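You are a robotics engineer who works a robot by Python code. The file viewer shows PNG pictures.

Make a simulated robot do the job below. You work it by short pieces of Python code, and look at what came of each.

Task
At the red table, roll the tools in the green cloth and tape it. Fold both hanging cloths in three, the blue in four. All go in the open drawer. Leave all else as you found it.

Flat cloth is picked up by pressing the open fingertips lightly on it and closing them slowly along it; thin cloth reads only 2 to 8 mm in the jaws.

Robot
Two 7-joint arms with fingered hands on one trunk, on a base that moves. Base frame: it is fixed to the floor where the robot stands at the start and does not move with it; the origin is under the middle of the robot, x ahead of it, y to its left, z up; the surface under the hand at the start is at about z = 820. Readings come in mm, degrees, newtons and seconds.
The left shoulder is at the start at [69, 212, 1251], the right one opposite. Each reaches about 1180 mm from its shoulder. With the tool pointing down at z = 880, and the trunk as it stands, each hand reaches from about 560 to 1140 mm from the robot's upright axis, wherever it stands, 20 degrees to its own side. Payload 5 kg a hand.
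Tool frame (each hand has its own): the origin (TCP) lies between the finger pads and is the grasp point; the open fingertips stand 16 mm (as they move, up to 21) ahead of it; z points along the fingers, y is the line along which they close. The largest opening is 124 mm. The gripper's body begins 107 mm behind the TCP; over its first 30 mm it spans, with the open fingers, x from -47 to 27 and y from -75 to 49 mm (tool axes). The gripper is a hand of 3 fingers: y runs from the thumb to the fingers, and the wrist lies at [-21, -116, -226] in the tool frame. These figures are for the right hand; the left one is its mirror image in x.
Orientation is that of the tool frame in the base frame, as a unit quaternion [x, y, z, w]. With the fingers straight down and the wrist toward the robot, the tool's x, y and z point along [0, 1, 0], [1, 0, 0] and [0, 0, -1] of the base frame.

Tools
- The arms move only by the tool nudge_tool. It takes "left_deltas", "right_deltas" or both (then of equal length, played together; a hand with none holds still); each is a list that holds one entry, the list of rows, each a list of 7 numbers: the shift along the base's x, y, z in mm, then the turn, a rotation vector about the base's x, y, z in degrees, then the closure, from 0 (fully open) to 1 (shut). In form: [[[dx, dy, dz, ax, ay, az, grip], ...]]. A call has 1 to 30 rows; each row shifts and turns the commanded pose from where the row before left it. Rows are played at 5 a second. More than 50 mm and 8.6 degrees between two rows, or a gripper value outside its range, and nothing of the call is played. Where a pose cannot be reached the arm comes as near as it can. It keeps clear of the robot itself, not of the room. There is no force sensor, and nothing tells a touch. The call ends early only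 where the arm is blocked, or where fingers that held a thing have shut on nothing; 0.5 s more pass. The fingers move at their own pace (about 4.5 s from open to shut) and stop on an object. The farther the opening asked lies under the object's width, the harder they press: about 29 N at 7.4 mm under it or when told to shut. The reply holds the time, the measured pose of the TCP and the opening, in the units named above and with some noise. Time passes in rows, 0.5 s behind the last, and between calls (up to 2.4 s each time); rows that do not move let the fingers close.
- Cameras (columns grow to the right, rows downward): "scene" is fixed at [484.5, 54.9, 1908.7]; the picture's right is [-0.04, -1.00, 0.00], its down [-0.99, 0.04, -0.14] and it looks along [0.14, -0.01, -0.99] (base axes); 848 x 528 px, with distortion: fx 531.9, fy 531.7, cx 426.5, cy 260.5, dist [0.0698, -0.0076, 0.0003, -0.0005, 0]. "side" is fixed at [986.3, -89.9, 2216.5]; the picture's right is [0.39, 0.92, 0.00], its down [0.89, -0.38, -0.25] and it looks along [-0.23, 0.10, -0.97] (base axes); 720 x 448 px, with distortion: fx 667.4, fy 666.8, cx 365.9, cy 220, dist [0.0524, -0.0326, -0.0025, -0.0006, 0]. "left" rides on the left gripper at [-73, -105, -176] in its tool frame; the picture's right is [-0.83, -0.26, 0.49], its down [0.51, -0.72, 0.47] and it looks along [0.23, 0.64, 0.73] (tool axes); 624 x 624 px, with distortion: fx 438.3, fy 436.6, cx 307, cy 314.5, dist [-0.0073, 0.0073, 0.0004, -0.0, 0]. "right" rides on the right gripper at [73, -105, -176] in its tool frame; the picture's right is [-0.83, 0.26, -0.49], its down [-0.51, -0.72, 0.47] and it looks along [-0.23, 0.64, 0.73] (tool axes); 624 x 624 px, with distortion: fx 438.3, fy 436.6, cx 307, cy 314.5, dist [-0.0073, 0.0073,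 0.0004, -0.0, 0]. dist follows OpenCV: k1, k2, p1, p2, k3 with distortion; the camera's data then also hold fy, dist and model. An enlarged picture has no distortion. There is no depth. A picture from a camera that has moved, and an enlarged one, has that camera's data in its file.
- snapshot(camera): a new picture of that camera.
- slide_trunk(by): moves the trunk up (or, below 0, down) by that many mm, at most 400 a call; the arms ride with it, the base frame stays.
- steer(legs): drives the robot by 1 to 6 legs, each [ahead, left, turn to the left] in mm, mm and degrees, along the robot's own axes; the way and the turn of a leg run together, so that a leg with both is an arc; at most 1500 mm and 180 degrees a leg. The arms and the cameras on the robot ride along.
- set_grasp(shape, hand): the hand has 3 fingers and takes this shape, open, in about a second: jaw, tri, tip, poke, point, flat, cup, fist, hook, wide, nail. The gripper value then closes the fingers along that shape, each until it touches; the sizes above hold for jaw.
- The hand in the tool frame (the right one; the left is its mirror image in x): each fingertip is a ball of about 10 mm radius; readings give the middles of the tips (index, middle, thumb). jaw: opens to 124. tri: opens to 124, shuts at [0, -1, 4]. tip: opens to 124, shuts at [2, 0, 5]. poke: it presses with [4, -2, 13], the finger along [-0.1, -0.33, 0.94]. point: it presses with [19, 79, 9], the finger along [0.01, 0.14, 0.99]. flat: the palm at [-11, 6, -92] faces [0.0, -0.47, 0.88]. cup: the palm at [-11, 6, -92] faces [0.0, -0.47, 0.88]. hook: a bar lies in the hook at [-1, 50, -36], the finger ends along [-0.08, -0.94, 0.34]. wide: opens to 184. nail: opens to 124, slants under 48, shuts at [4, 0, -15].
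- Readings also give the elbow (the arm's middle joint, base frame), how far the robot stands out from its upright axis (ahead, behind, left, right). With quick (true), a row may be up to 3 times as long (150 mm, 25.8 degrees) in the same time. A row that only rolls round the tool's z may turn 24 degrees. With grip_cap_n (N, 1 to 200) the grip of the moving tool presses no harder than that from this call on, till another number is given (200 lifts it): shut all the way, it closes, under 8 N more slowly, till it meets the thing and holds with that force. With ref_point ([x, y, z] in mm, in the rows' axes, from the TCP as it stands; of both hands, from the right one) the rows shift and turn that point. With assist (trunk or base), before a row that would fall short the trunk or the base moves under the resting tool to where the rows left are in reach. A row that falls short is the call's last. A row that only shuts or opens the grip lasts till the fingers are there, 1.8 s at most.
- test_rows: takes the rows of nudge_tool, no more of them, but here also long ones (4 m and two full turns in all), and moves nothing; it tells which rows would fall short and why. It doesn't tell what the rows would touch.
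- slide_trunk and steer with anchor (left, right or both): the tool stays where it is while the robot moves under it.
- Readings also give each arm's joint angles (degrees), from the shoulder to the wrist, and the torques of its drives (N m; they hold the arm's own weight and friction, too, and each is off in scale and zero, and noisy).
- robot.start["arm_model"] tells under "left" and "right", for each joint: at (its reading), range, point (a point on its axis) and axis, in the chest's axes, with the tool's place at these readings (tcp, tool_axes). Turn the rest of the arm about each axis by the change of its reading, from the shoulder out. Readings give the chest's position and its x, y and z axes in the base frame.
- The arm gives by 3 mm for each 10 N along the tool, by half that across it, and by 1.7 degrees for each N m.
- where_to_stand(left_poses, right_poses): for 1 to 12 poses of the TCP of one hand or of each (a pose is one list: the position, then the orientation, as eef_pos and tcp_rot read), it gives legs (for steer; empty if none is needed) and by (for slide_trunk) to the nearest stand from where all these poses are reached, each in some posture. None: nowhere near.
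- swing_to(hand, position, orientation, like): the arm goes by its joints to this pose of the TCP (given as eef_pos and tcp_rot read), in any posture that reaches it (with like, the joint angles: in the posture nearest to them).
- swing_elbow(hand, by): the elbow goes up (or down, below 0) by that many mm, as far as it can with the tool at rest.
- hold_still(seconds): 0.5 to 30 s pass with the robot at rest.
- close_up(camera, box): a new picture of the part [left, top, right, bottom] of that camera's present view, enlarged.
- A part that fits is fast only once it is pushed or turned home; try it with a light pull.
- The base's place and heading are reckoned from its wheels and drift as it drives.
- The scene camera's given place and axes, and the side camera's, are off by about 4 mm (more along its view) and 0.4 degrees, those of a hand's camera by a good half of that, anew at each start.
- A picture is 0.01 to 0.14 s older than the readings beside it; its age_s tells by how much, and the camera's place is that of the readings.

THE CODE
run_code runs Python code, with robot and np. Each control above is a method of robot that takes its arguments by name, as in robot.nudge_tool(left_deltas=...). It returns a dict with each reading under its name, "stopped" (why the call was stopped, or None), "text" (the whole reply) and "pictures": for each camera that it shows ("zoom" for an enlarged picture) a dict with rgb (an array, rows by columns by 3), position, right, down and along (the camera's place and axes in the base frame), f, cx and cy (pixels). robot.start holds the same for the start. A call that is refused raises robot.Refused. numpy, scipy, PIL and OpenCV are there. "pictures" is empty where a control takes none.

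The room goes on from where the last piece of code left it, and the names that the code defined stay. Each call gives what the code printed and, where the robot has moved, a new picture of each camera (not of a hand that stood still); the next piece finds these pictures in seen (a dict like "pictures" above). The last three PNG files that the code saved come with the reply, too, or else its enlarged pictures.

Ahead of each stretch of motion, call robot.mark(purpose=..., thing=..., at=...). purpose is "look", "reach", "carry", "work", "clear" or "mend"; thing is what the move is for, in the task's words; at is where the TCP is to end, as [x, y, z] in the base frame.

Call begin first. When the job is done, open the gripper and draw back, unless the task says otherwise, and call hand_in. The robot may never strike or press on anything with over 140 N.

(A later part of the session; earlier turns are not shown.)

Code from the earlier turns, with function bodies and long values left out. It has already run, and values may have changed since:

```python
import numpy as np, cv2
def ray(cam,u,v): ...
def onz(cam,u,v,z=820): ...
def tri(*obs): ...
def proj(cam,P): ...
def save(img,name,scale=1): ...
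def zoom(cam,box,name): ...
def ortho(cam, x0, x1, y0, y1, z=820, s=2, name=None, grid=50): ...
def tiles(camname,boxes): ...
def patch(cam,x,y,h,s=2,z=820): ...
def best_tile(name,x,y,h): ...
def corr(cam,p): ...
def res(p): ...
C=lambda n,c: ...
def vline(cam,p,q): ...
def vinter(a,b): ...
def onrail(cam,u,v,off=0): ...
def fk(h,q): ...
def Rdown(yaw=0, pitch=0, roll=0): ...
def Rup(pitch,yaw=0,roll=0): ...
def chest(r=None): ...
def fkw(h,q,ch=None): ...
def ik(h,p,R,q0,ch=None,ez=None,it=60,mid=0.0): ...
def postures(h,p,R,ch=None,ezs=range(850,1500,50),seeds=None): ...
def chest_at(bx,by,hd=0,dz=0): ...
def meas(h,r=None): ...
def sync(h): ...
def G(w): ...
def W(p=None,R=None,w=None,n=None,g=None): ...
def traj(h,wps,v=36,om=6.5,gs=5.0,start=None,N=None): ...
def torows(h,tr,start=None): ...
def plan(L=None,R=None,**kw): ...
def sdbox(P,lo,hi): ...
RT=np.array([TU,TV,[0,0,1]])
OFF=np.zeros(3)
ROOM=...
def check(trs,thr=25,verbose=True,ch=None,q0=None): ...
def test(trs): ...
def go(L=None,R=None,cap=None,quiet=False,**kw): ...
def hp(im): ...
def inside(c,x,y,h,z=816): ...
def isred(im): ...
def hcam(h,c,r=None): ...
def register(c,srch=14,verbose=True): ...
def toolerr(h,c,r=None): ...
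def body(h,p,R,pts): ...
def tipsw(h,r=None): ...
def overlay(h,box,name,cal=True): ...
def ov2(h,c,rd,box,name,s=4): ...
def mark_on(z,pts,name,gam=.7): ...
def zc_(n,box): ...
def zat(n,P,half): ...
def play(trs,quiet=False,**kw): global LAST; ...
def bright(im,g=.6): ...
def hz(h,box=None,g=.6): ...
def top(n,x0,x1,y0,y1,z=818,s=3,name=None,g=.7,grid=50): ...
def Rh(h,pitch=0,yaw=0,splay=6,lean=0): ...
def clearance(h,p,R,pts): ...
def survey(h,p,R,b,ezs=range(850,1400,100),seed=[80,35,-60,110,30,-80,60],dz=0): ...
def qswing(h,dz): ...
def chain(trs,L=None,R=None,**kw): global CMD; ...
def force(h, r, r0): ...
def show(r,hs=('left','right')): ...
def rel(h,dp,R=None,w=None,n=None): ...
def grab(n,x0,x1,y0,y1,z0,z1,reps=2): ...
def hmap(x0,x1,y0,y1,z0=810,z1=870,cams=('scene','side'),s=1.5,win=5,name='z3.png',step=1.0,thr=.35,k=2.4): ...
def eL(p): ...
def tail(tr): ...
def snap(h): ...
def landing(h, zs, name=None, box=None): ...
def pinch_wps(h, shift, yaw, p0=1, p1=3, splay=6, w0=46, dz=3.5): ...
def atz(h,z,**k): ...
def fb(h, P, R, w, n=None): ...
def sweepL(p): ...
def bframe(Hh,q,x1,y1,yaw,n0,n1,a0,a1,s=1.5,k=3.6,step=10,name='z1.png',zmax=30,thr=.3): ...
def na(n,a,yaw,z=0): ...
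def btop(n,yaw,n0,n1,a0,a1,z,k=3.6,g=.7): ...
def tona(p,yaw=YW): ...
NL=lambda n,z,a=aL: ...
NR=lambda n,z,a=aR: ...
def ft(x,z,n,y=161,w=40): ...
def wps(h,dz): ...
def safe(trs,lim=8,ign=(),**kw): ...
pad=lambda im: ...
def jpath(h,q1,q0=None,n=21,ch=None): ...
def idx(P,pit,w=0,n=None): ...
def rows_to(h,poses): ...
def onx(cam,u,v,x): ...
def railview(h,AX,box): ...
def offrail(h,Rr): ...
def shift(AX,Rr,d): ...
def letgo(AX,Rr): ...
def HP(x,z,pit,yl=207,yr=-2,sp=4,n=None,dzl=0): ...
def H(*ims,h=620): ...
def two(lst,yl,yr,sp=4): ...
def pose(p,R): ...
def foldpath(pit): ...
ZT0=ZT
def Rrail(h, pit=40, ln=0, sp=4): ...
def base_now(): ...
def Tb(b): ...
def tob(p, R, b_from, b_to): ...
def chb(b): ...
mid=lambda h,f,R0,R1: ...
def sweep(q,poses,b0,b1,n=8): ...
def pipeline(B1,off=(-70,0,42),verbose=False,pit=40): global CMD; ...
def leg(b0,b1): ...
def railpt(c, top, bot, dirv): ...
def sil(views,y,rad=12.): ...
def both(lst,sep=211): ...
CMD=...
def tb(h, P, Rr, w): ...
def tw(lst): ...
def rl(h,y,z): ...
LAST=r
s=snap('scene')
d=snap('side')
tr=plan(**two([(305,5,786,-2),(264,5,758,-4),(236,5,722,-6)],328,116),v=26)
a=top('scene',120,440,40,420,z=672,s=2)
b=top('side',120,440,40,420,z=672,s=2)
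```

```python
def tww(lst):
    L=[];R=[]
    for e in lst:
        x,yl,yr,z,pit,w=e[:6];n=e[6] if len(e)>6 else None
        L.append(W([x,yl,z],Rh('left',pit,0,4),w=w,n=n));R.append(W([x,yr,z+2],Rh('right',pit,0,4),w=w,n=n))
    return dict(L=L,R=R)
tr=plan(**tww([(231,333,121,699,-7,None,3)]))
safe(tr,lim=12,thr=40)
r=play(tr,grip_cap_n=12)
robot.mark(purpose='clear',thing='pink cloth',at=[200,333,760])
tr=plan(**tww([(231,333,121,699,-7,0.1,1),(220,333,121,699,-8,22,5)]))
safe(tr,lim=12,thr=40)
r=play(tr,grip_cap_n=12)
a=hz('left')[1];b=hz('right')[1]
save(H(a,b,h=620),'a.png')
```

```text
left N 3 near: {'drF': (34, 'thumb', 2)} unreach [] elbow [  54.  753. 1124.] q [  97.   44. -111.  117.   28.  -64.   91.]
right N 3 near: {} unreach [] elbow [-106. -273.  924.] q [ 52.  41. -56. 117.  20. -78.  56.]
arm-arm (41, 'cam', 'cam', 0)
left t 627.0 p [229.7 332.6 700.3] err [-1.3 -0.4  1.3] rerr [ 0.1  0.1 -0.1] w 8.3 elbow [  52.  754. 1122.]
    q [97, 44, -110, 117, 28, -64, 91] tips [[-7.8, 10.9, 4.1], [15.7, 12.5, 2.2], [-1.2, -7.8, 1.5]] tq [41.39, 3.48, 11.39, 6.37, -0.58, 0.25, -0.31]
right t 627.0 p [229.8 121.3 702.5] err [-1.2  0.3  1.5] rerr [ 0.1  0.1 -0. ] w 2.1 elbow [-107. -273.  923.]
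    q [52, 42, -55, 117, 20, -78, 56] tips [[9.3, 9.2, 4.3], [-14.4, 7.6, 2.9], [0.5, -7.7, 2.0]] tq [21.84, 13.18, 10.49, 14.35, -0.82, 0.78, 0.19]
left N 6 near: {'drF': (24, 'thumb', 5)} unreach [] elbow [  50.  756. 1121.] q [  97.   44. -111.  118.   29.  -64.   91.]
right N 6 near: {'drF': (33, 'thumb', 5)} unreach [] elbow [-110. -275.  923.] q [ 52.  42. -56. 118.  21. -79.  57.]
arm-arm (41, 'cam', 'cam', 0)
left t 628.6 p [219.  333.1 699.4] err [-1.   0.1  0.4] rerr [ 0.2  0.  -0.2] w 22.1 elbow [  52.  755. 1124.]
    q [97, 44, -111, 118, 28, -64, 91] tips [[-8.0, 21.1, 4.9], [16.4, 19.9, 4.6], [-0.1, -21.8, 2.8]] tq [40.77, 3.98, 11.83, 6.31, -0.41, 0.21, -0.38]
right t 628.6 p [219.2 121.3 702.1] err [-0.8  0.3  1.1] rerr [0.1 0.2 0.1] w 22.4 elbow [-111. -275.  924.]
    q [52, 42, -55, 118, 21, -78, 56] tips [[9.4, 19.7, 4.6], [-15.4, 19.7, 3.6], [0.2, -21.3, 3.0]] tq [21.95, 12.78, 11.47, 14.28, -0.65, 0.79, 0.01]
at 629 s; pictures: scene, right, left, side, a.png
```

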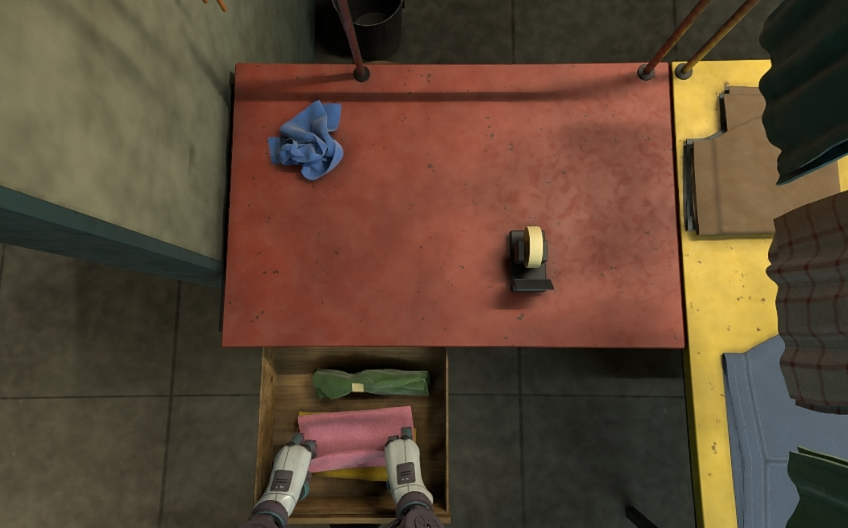

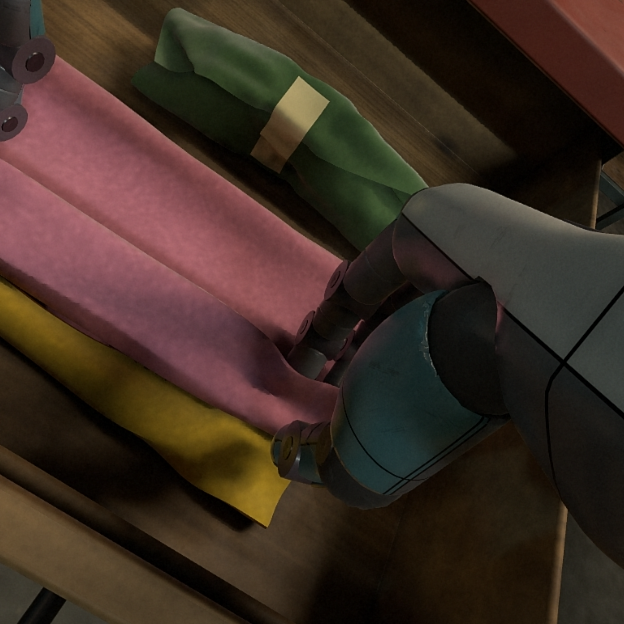

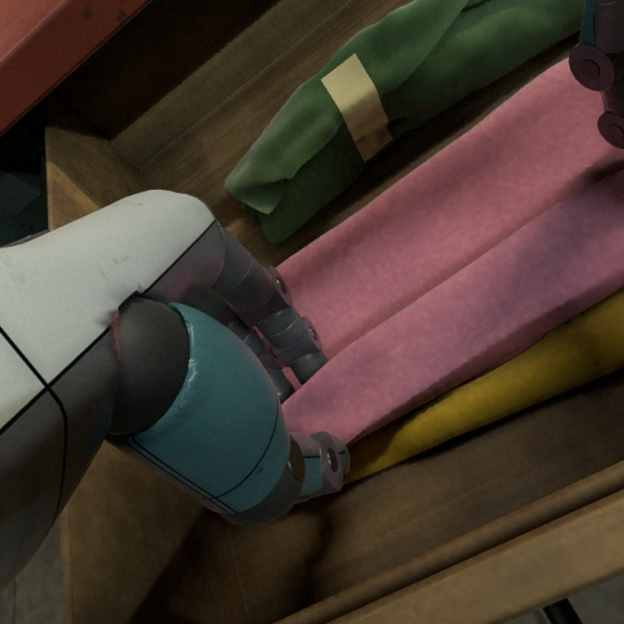

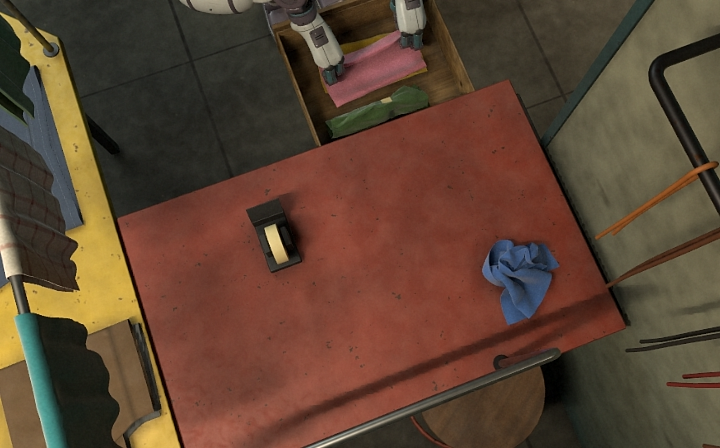

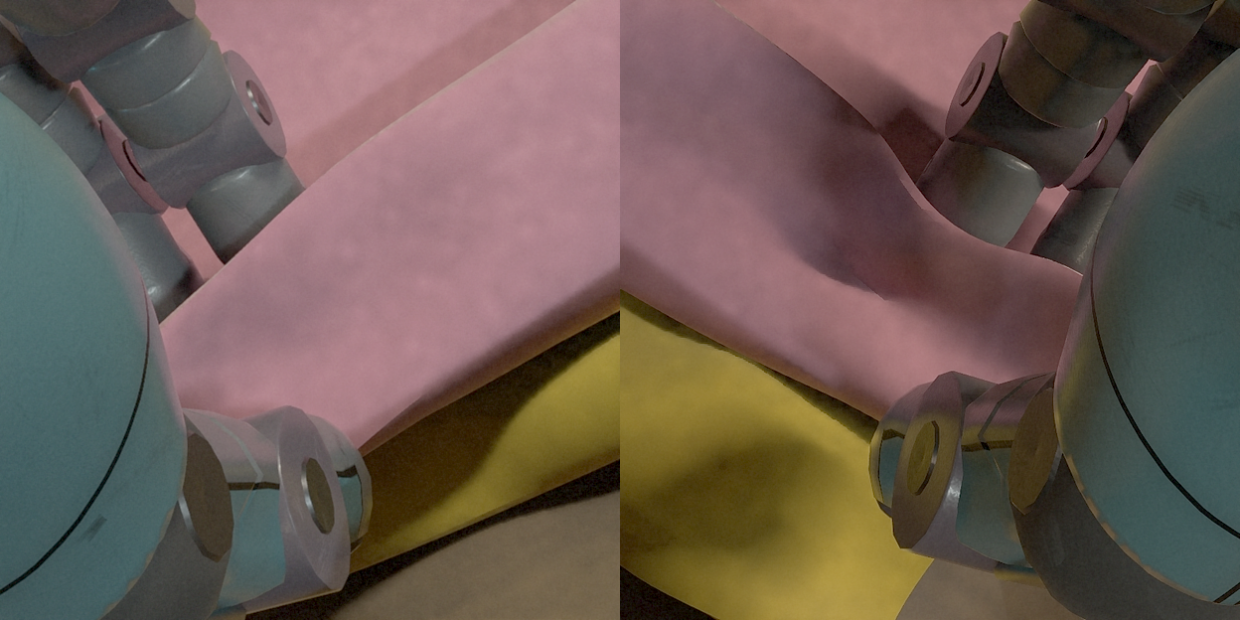

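```python
tr=plan(**tww([(208,333,121,706,-15,24,3),(204,333,121,730,-19,28,2),(235,333,121,800,-12,40),(290,333,121,880,0,50)]))
safe(tr,lim=18,thr=45)
r=play(tr,grip_cap_n=12)
a=top('scene',120,440,40,420,z=675,s=2)
b=top('side',120,440,40,420,z=675,s=2)
save(H(a,b,h=620),'a.png')
```

```text
left N 11 near: {'drF': (24, 'thumb', 0)} unreach [] elbow [  57.  774. 1218.] q [ 112.   47. -105.  124.   39.  -70.   86.]
right N 11 near: {'drF': (33, 'thumb', 1)} unreach [] elbow [ -38. -272.  973.] q [ 65.  41. -50. 124.  28. -89.  54.]
arm-arm (41, 'cam', 'cam', 0)
left t 631.4 p [289.3 333.  881.5] err [-0.7  0.   1.5] rerr [-0.  -0.2  0.1] w 49.7 elbow [  57.  775. 1218.]
    q [112, 48, -105, 124, 39, -70, 86] tips [[-8.2, 34.6, 5.9], [16.0, 35.1, 5.1], [0.1, -35.5, 3.0]] tq [43.71, 0.69, 13.25, 2.27, -0.62, 0.17, -0.3]
right t 631.4 p [288.7 120.9 883.6] err [-1.3 -0.1  1.6] rerr [-0.2 -0.3 -0.1] w 49.7 elbow [ -36. -274.  975.]
    q [65, 41, -50, 124, 28, -90, 55] tips [[9.0, 34.8, 5.4], [-16.4, 35.2, 4.9], [0.1, -35.6, 2.9]] tq [25.17, 11.49, 11.77, 10.74, -1.09, 1.1, 0.28]
at 631 s; pictures: scene, right, left, side, a.png
```

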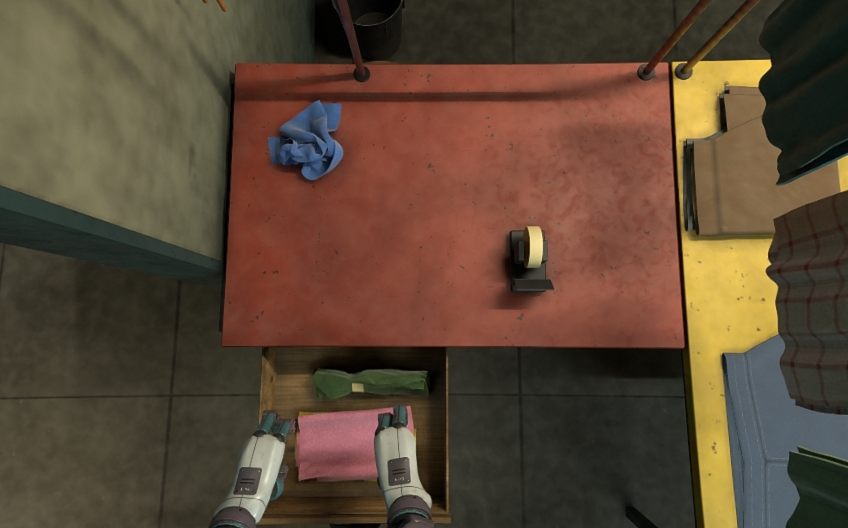

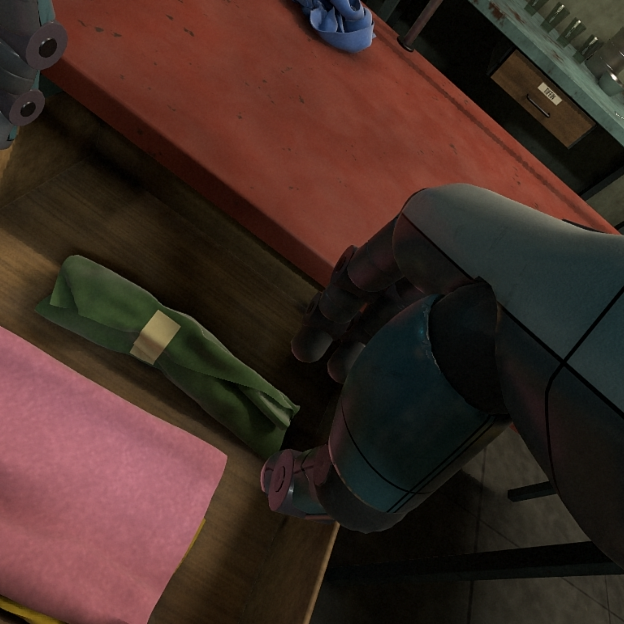

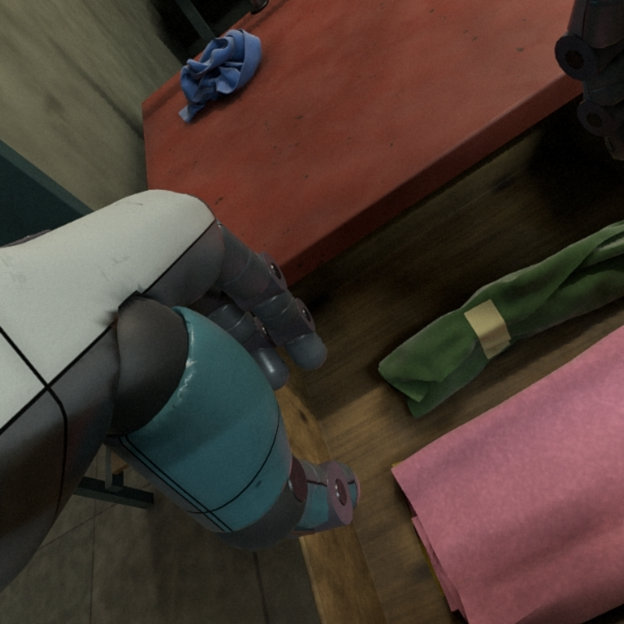

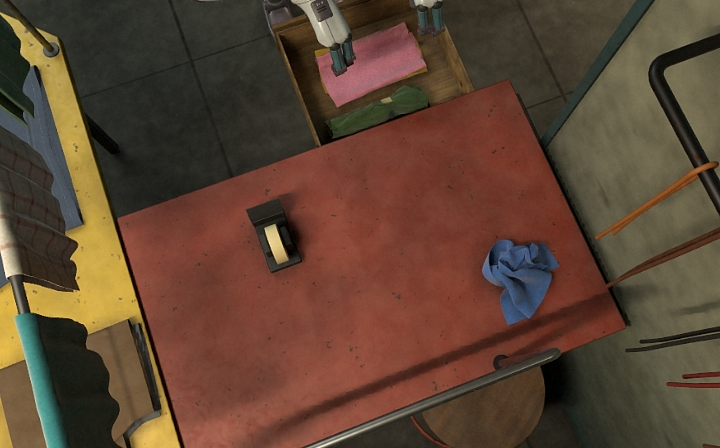

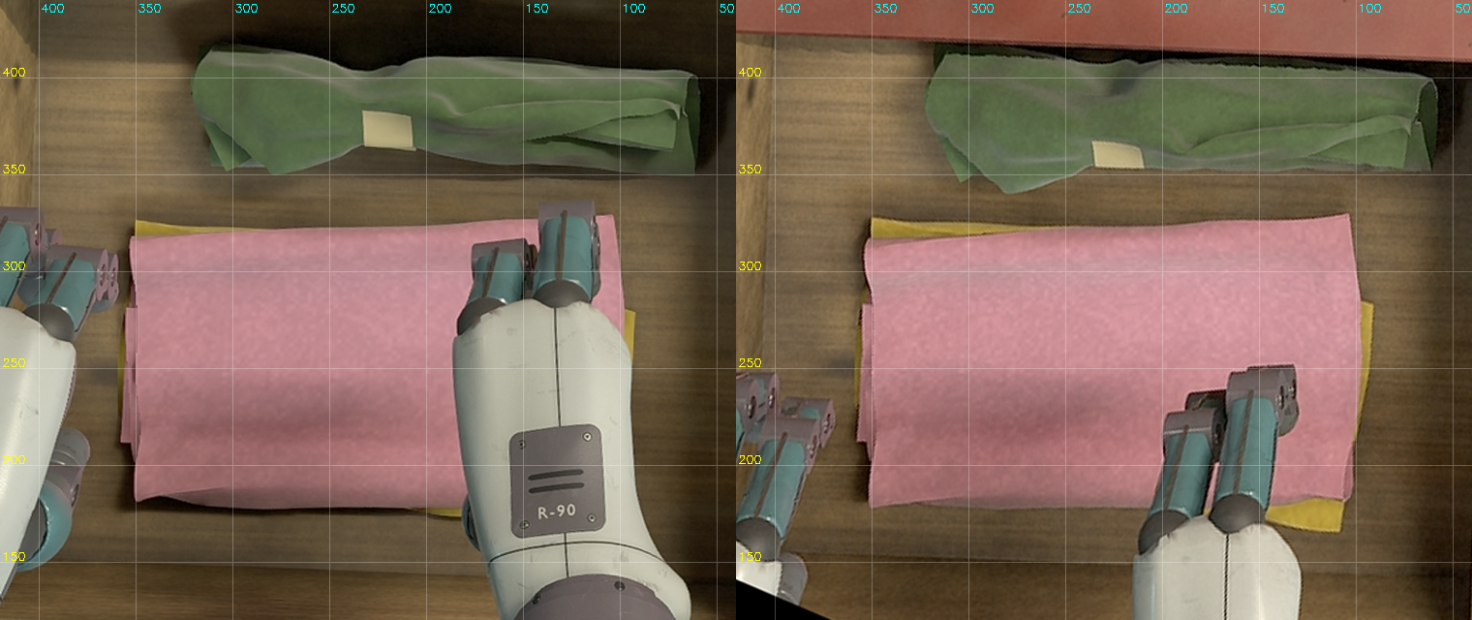

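```python
ZT=662
Hh,q,im=hmap(150,350,80,380,z0=655,z1=715,k=3,win=2.5,thr=.3,name='a.png')
ZT=ZT0
a=top('scene',780,1020,190,410,z=825,s=3,g=.6)
b=top('side',780,1020,190,410,z=825,s=3,g=.6)
save(H(a,b,h=720),'b.png')
Hh,q,im=hmap(780,1020,190,410,z0=810,z1=890,k=3.5,win=2.0,thr=.3,name='c.png')
```

```text
at 631 s; pictures: a.png, b.png, c.png
```

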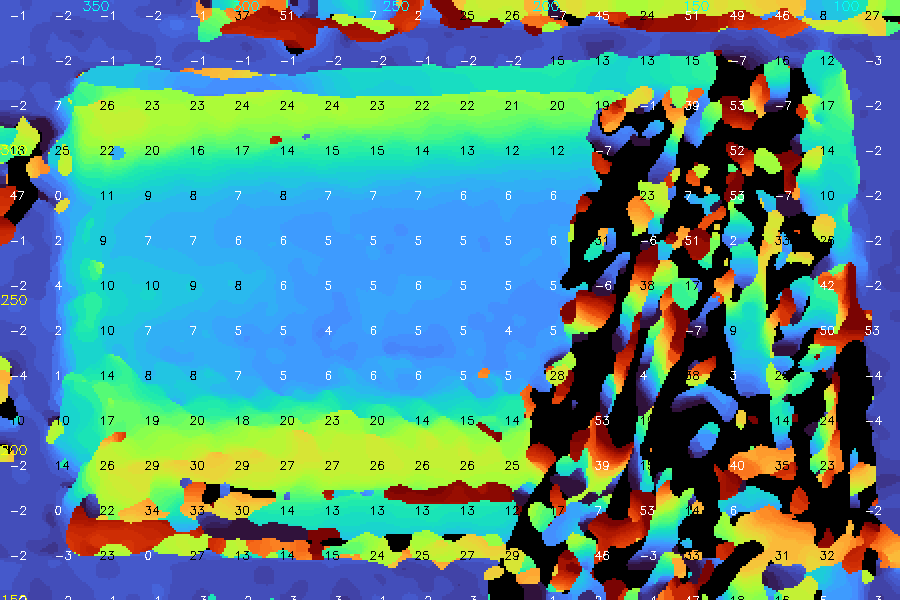

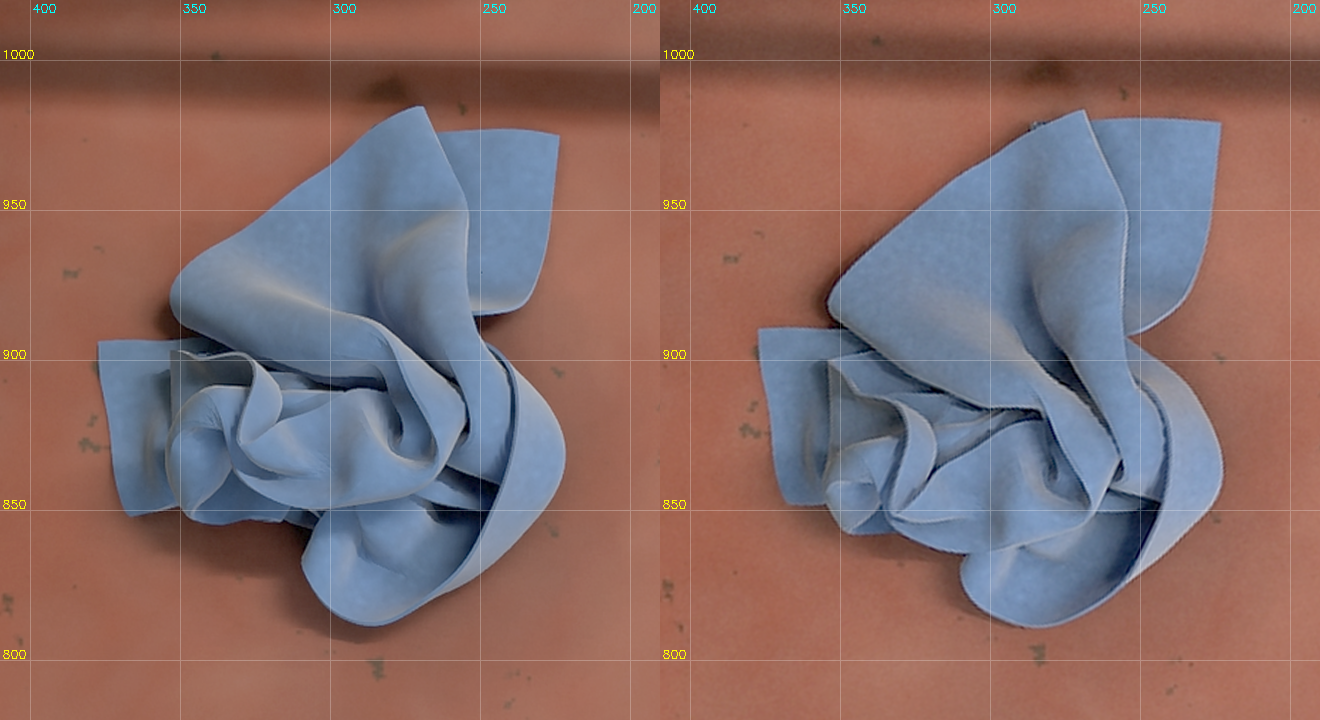

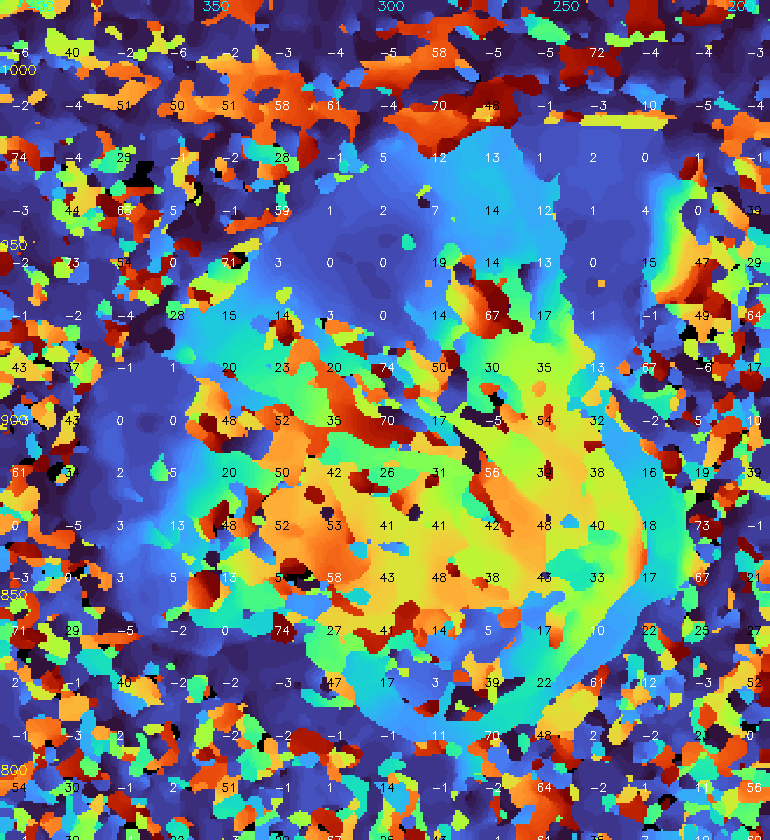

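```python
def avgz(n,box,k=6):
    zs=[zc_(n,box) for _ in range(k)];z=dict(zs[0]);z['rgb']=np.mean([q['rgb'].astype(np.float32) for q in zs],0);return z
def enh(im,g=1.0):
    im=im.astype(np.float32);b=im[...,2]*.5+im[...,1]*.5
    lo,hi=np.percentile(b,[1,99.8]);o=np.clip((b-lo)/(hi-lo),0,1)**g
    o=o+.8*(o-cv2.GaussianBlur(o,(0,0),6));o=(np.clip(o,0,1)*255).astype(np.uint8)
    return np.dstack([o]*3)
za=avgz('scene',[262,96,350,184]);print(za['rgb'].shape)
zb=avgz('side',[474,234,566,326]);print(zb['rgb'].shape)
save(H(enh(za['rgb']),h=1100),'a.png')
ob=ortho(zb,800,1000,205,395,835,5.5,None,0)
save(enh(ob),'b.png')
```

```text
(527, 848, 3)
(450, 720, 3)
at 631 s; pictures: a.png, b.png
```

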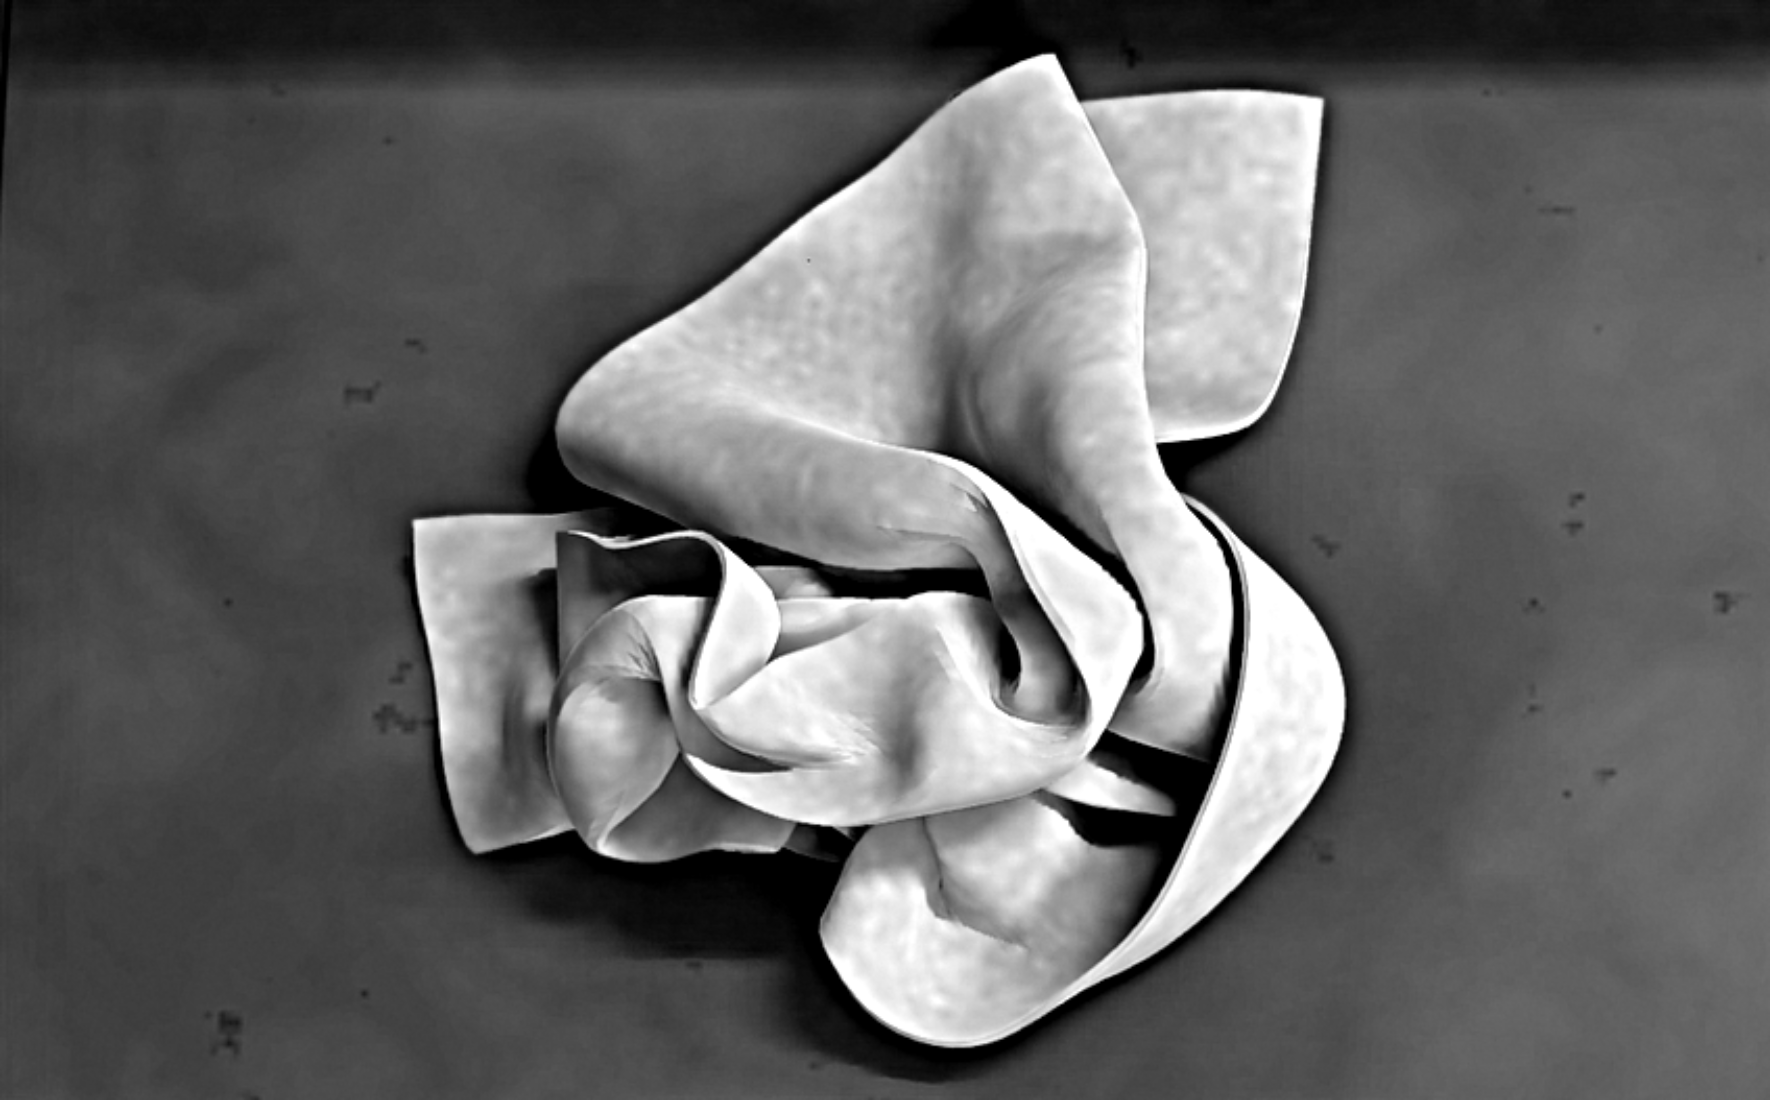

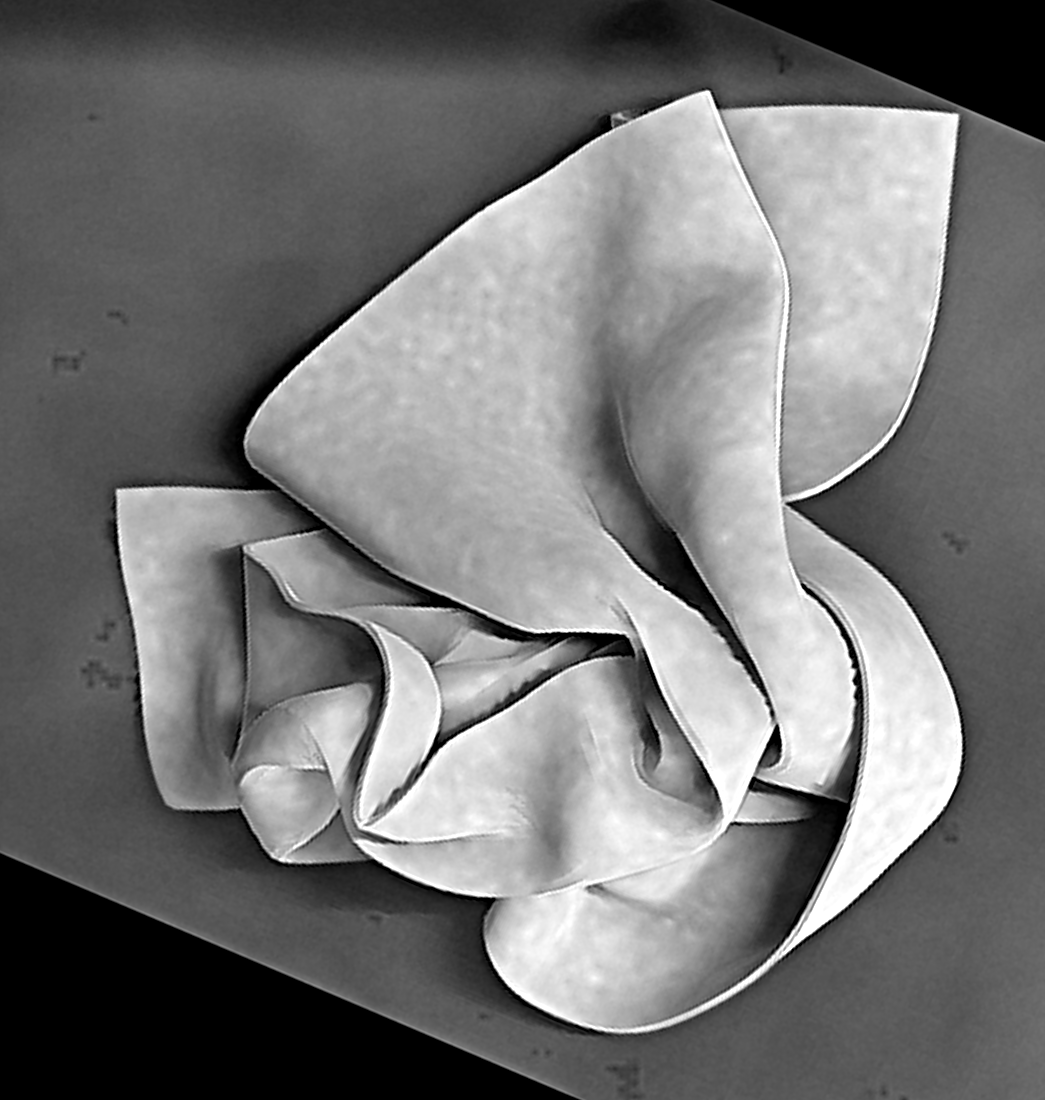

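```python
sa=1100/527
def A_(u,v): return (za,(u+.5)/sa-.5,(v+.5)/sa-.5)
def B_(u,v):
    P=[1000-(v+.5)/5.5,395-(u+.5)/5.5,835];uv=proj(zb,P)[0];return (zb,uv[0],uv[1])
pts={'D':((557,533),(244,546)),'B':((1053,55),(709,91)),'A':((1323,98),(958,114)),'C':((414,520),(117,489)),
'D2':((615,548),(292,605)),'D3':((712,537),(372,622)),'D4':((695,700),(360,822)),'B2':((1143,245),(785,275)),'Bl':((557,425),(245,447)),'k':((600,850),(280,860)),'pocket':((1090,745),(722,822))}
for k,(a,b) in pts.items():
    print(k,tri(A_(*a),B_(*b)))
print(LAST['text'][-1500:])
```

```text
D (array([900.4, 351.3, 831.8]), [0.3, 0.3])
B (array([983.4, 268.4, 826.8]), [0.2, 0.2])
A (array([979. , 224.9, 815.9]), [0.2, 0.2])
C (array([909.9, 380. , 815.6]), [0.3, 0.3])
D2 (array([890.8, 337.2, 848.9]), [0.3, 0.3])
D3 (array([888.4, 319.3, 858.7]), [0.8, 0.8])
D4 (array([854.5, 316.9, 876.3]), [0.0, 0.0])
B2 (array([949.6, 254.2, 825.8]), [0.3, 0.3])
Bl (array([918.5, 350.8, 833.4]), [0.2, 0.2])
k (array([843.7, 343. , 836.9]), [0.4, 0.4])
pocket (array([852.3, 258.4, 854.6]), [0.2, 0.2])
time: 631.4
left_eef_pos: [289.3, 333.0, 881.5]
left_tcp_rot: [0.731, 0.683, 0.001, 0.001]
left_gripper_width: 49.7
left_shape: jaw
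left_fingertips: [[-8.2, 34.6, 5.9], [16.0, 35.1, 5.1], [0.1, -35.5, 3.0]]
left_joint angles: [111.7, 47.6, -105.3, 124.2, 38.6, -70.1, 86.3]
left_joint torques: [43.71, 0.69, 13.25, 2.27, -0.62, 0.17, -0.3]
left_elbow: [56.8, 775.0, 1218.1]
right_eef_pos: [288.7, 120.9, 883.6]
right_tcp_rot: [0.683, 0.731, 0.0, 0.003]
right_gripper_width: 49.7
right_shape: jaw
right_fingertips: [[9.0, 34.8, 5.4], [-16.4, 35.2, 4.9], [0.1, -35.6, 2.9]]
right_joint angles: [65.1, 41.4, -50.0, 124.5, 28.0, -89.6, 54.7]
right_joint torques: [25.17, 11.49, 11.77, 10.74, -1.09, 1.1, 0.28]
right_elbow: [-35.8, -274.0, 975.1]
left joints allow a turn about the tool's z of: [240.0, -100.0]
right joints allow a turn about the tool's z of: [40.0, -240.0]
trunk travel left (down, up): [-447.0, 116.0]
robot x, y, heading: [-357.2, 235.9, -0.3]
stands out: [730.0, 260.0, 620.0, 600.0]
chest position: [-309.4, 234.0, 1262.1]
chest axes: [[0.8989, -0.002, -0.4381], [0.0022, 1.0, 0.0], [0.4381, -0.001, 0.8989]]
at 631 s; pictures: none, as the robot has not moved
```

```python
zl=avgz('left',[168,24,272,128],8);zr=avgz('right',[280,0,384,104],8)
save(H(enh(zl['rgb'],.8),enh(zr['rgb'],.8),h=740),'a.png')
```

```text
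at 631 s; pictures: a.png
```

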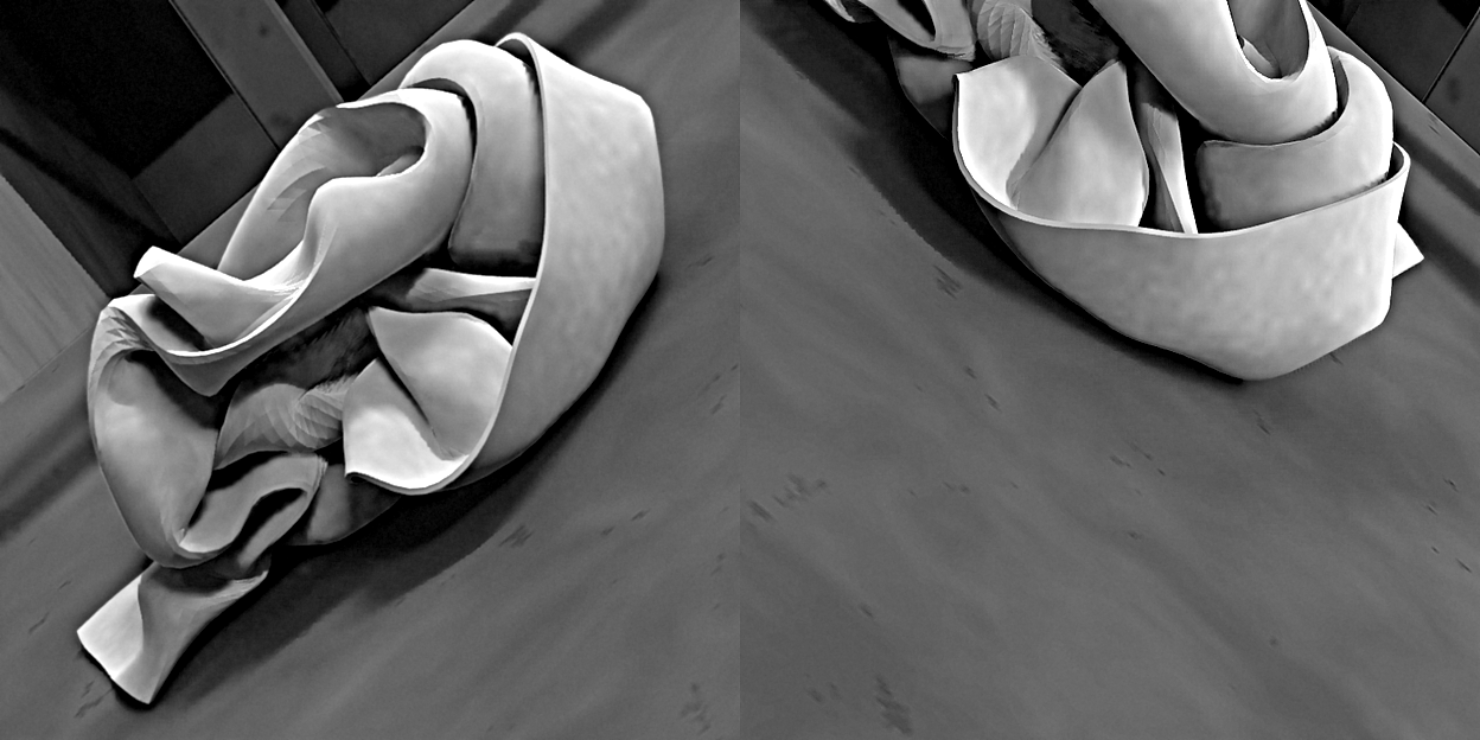

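```python
for bx in (-90,-50,-10):
    for by in (200,230):
        b=(bx,by,0)
        print(b,'R',survey('right',[960,237,833],Rh('right',2,0,4),b))
        print('   L',survey('left',[930,320,833],Rh('left',2,0,4),b,seed=[100,45,-105,110,30,-65,90]))
print(OFF,RT)
```

```text
(-90, 200, 0) R [([451, 14, 1150], -44, {'postL': 33})]
   L [([402, 526, 1050], -57, {'wall': -9}), ([428, 556, 1150], -45, {'wall': -22}), ([449, 520, 1250], -29, {'wall': -7})]
(-90, 230, 0) R [([415, 77, 1050], -57, {'postL': 33}), ([452, 12, 1150], -44, {'postL': 33})]
   L [([407, 537, 1050], -58, {'wall': -14}), ([434, 566, 1150], -46, {'wall': -27}), ([453, 529, 1250], -30, {'wall': -11})]
(-50, 200, 0) R [([459, -21, 1050], -60, {'postL': 33}), ([491, -50, 1150], -49, {'postL': 33}), ([503, -6, 1250], -33, {'postL': 33})]
   L [([392, 461, 950], -69, {'wall': 17}), ([426, 574, 1050], -59, {'wall': -30}), ([453, 596, 1150], -48, {'wall': -39}), ([476, 567, 1250], -34, {'wall': -36})]
(-50, 230, 0) R [([457, -19, 1050], -60, {'postL': 33}), ([488, -46, 1150], -49, {'postL': 33}), ([502, -5, 1250], -33, {'postL': 33})]
   L [([394, 469, 950], -70, {'wall': 14}), ([433, 585, 1050], -60, {'wall': -35}), ([461, 607, 1150], -49, {'wall': -44}), ([482, 577, 1250], -35, {'wall': -43})]
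(-10, 200, 0) R [([424, 90, 951], -69, {'postL': 33}), ([495, -72, 1050], -63, {'postL': 33}), ([525, -91, 1150], -53, {'postL': 33}), ([541, -56, 1250], -39, {'postL': 33})]
   L [([417, 529, 950], -71, {'wall': -10}), ([450, 610, 1050], -61, {'wall': -45}), ([478, 628, 1150], -51, {'wall': -53}), ([502, 603, 1250], -38, {'wall': -59})]
(-10, 230, 0) R [([435, 57, 950], -70, {'postL': 33}), ([491, -67, 1050], -63, {'postL': 33}), ([521, -86, 1150], -52, {'postL': 33}), ([538, -53, 1250], -39, {'postL': 33})]
   L [([422, 540, 950], -71, {'wall': -15}), ([458, 621, 1050], -62, {'wall': -50}), ([487, 639, 1150], -52, {'wall': -58}), ([510, 612, 1250], -39, {'wall': -64})]
[0. 0. 0.] [[ 0.99926292 -0.03838781  0.        ]
 [ 0.03838781  0.99926292  0.        ]
 [ 0.          0.          1.        ]]
at 631 s; pictures: none, as the robot has not moved
```

```python
b0=base_now();b1=np.array([-55,210,0.])
q={h:LAST[h+'_joint angles'] for h in('left','right')}
print(sweep(q,None,b0,b1),leg(b0,b1))
sw=sweep(q,None,b0,b1)
assert all(v[0]>15 for v in sw.values())
robot.mark(purpose='reach',thing='blue cloth',at=[955,238,835])
r=robot.steer(legs=[leg(b0,b1)]);LAST=r;sync('left');sync('right');show(r);print(base_now())
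tr=plan(R=[W([780,180,925],Rh('right',2,4,4),w=40),W([925,232,900],Rh('right',2,6,4),w=34),W([955,238,872],Rh('right',2,6,4),w=34)],v=40)
check(tr,thr=45)
```

```text
{} [302.2671156257426, -25.108783078110143, 0.3]
left t 634.1 p [595.5 306.1 881.3] err [0. 0. 0.] rerr [0. 0. 0.] w 49.7 elbow [ 364.  748. 1218.]
    q [112, 48, -105, 124, 38, -70, 86] tips [[-8.2, 34.6, 5.9], [16.0, 35.1, 5.1], [0.1, -35.5, 3.0]] tq [43.7, 0.82, 13.02, 2.82, -0.75, 0.2, -0.27]
right t 634.1 p [595.5  93.8 883.8] err [0. 0. 0.] rerr [0. 0. 0.] w 49.9 elbow [ 270. -300.  975.]
    q [65, 41, -50, 124, 28, -90, 55] tips [[9.0, 34.8, 5.4], [-16.4, 35.2, 4.9], [0.1, -35.6, 2.9]] tq [25.26, 11.04, 11.31, 10.98, -1.11, 0.99, 0.14]
[-53.1 206.3  -0.5]
right N 12 near: {'postL': (40, 'fing', 11)} unreach [] elbow [ 455.  -27. 1067.] q [ 90.   6. -54.  51.  33. -61.  27.]
arm-arm (35, 'cam', 'cam', 0)
at 634 s; pictures: scene, right, left, side
```

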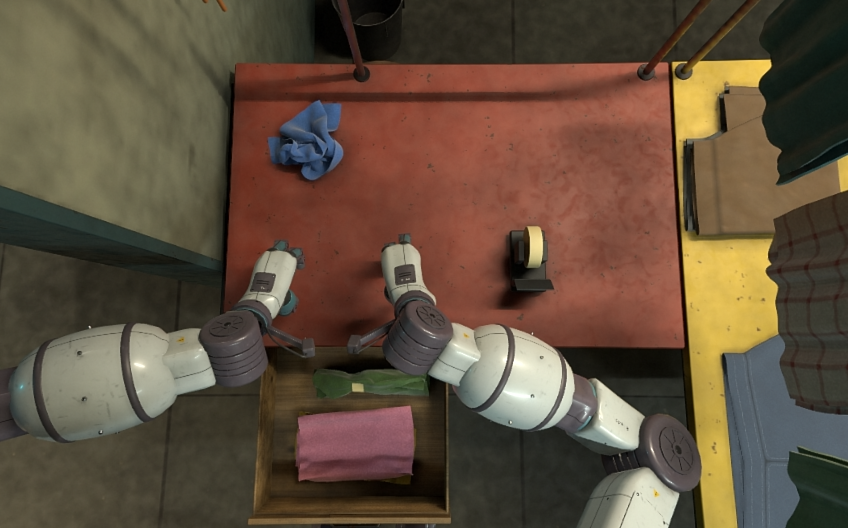

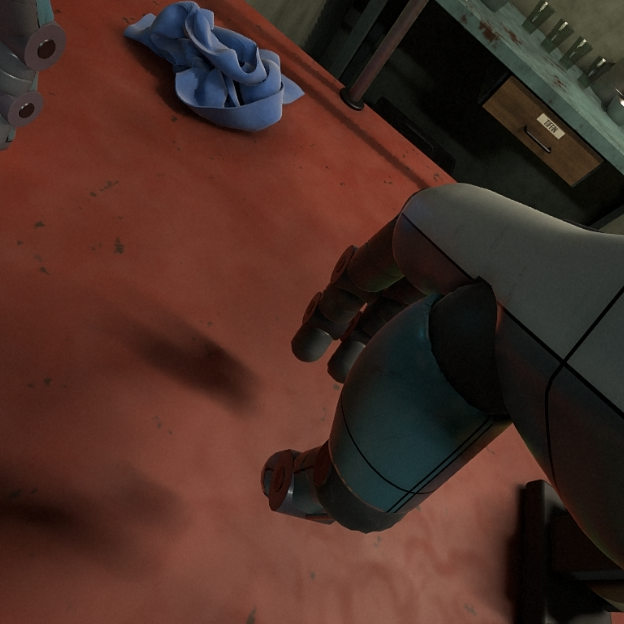

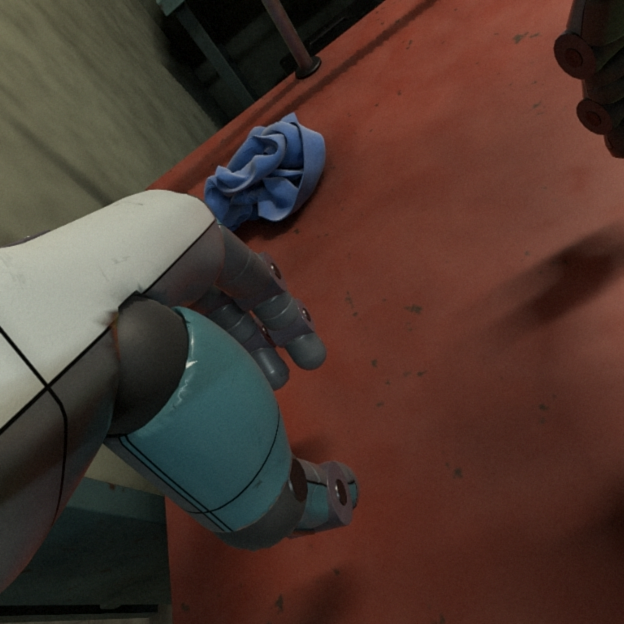

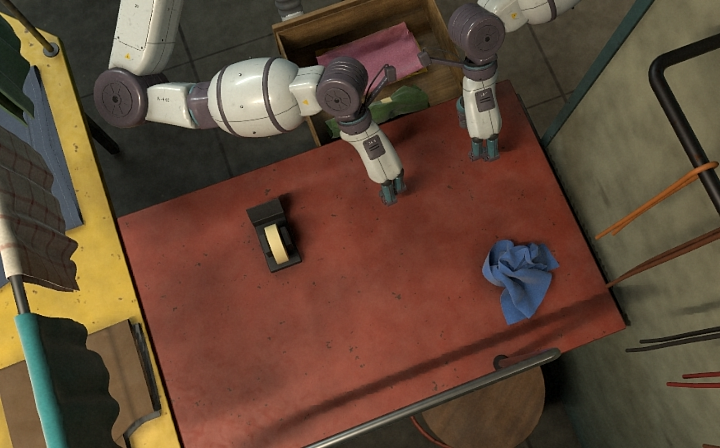

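```python
tr=plan(R=[W([780,165,915],Rh('right',2,4,4),w=40),W([935,225,897],Rh('right',2,6,4),w=34),W([958,234,874],Rh('right',2,6,4),w=34)],v=40)
safe(tr,lim=20,thr=45)
r=play(tr,grip_cap_n=12)
z1,im=landing('right',817,box=[110,250,410,550])
save(H(im,h=900),'a.png')
print(tipsw('right'))
```

```text
right N 12 near: {'postL': (35, 'fing', 11)} unreach [] elbow [ 456.  -28. 1069.] q [ 91.   6. -54.  50.  33. -61.  27.]
arm-arm (36, 'cam', 'cam', 0)
right t 637.0 p [958.3 233.8 873.6] err [ 0.3 -0.2 -0.4] rerr [-0.2  0.  -0.1] w 34.8 elbow [ 456.  -25. 1066.]
    q [90, 6, -52, 50, 32, -61, 26] tips [[9.5, 26.3, 5.0], [-15.0, 26.5, 4.8], [0.2, -27.0, 3.3]] tq [44.17, -3.61, 8.43, 14.17, -0.26, 1.59, 0.14]
[[982.73022892 247.68263561 869.43150584]
 [987.13201877 223.58214791 869.77898022]
 [931.79590696 229.35333005 869.39403062]]
at 637 s; pictures: scene, right, side, a.png
```

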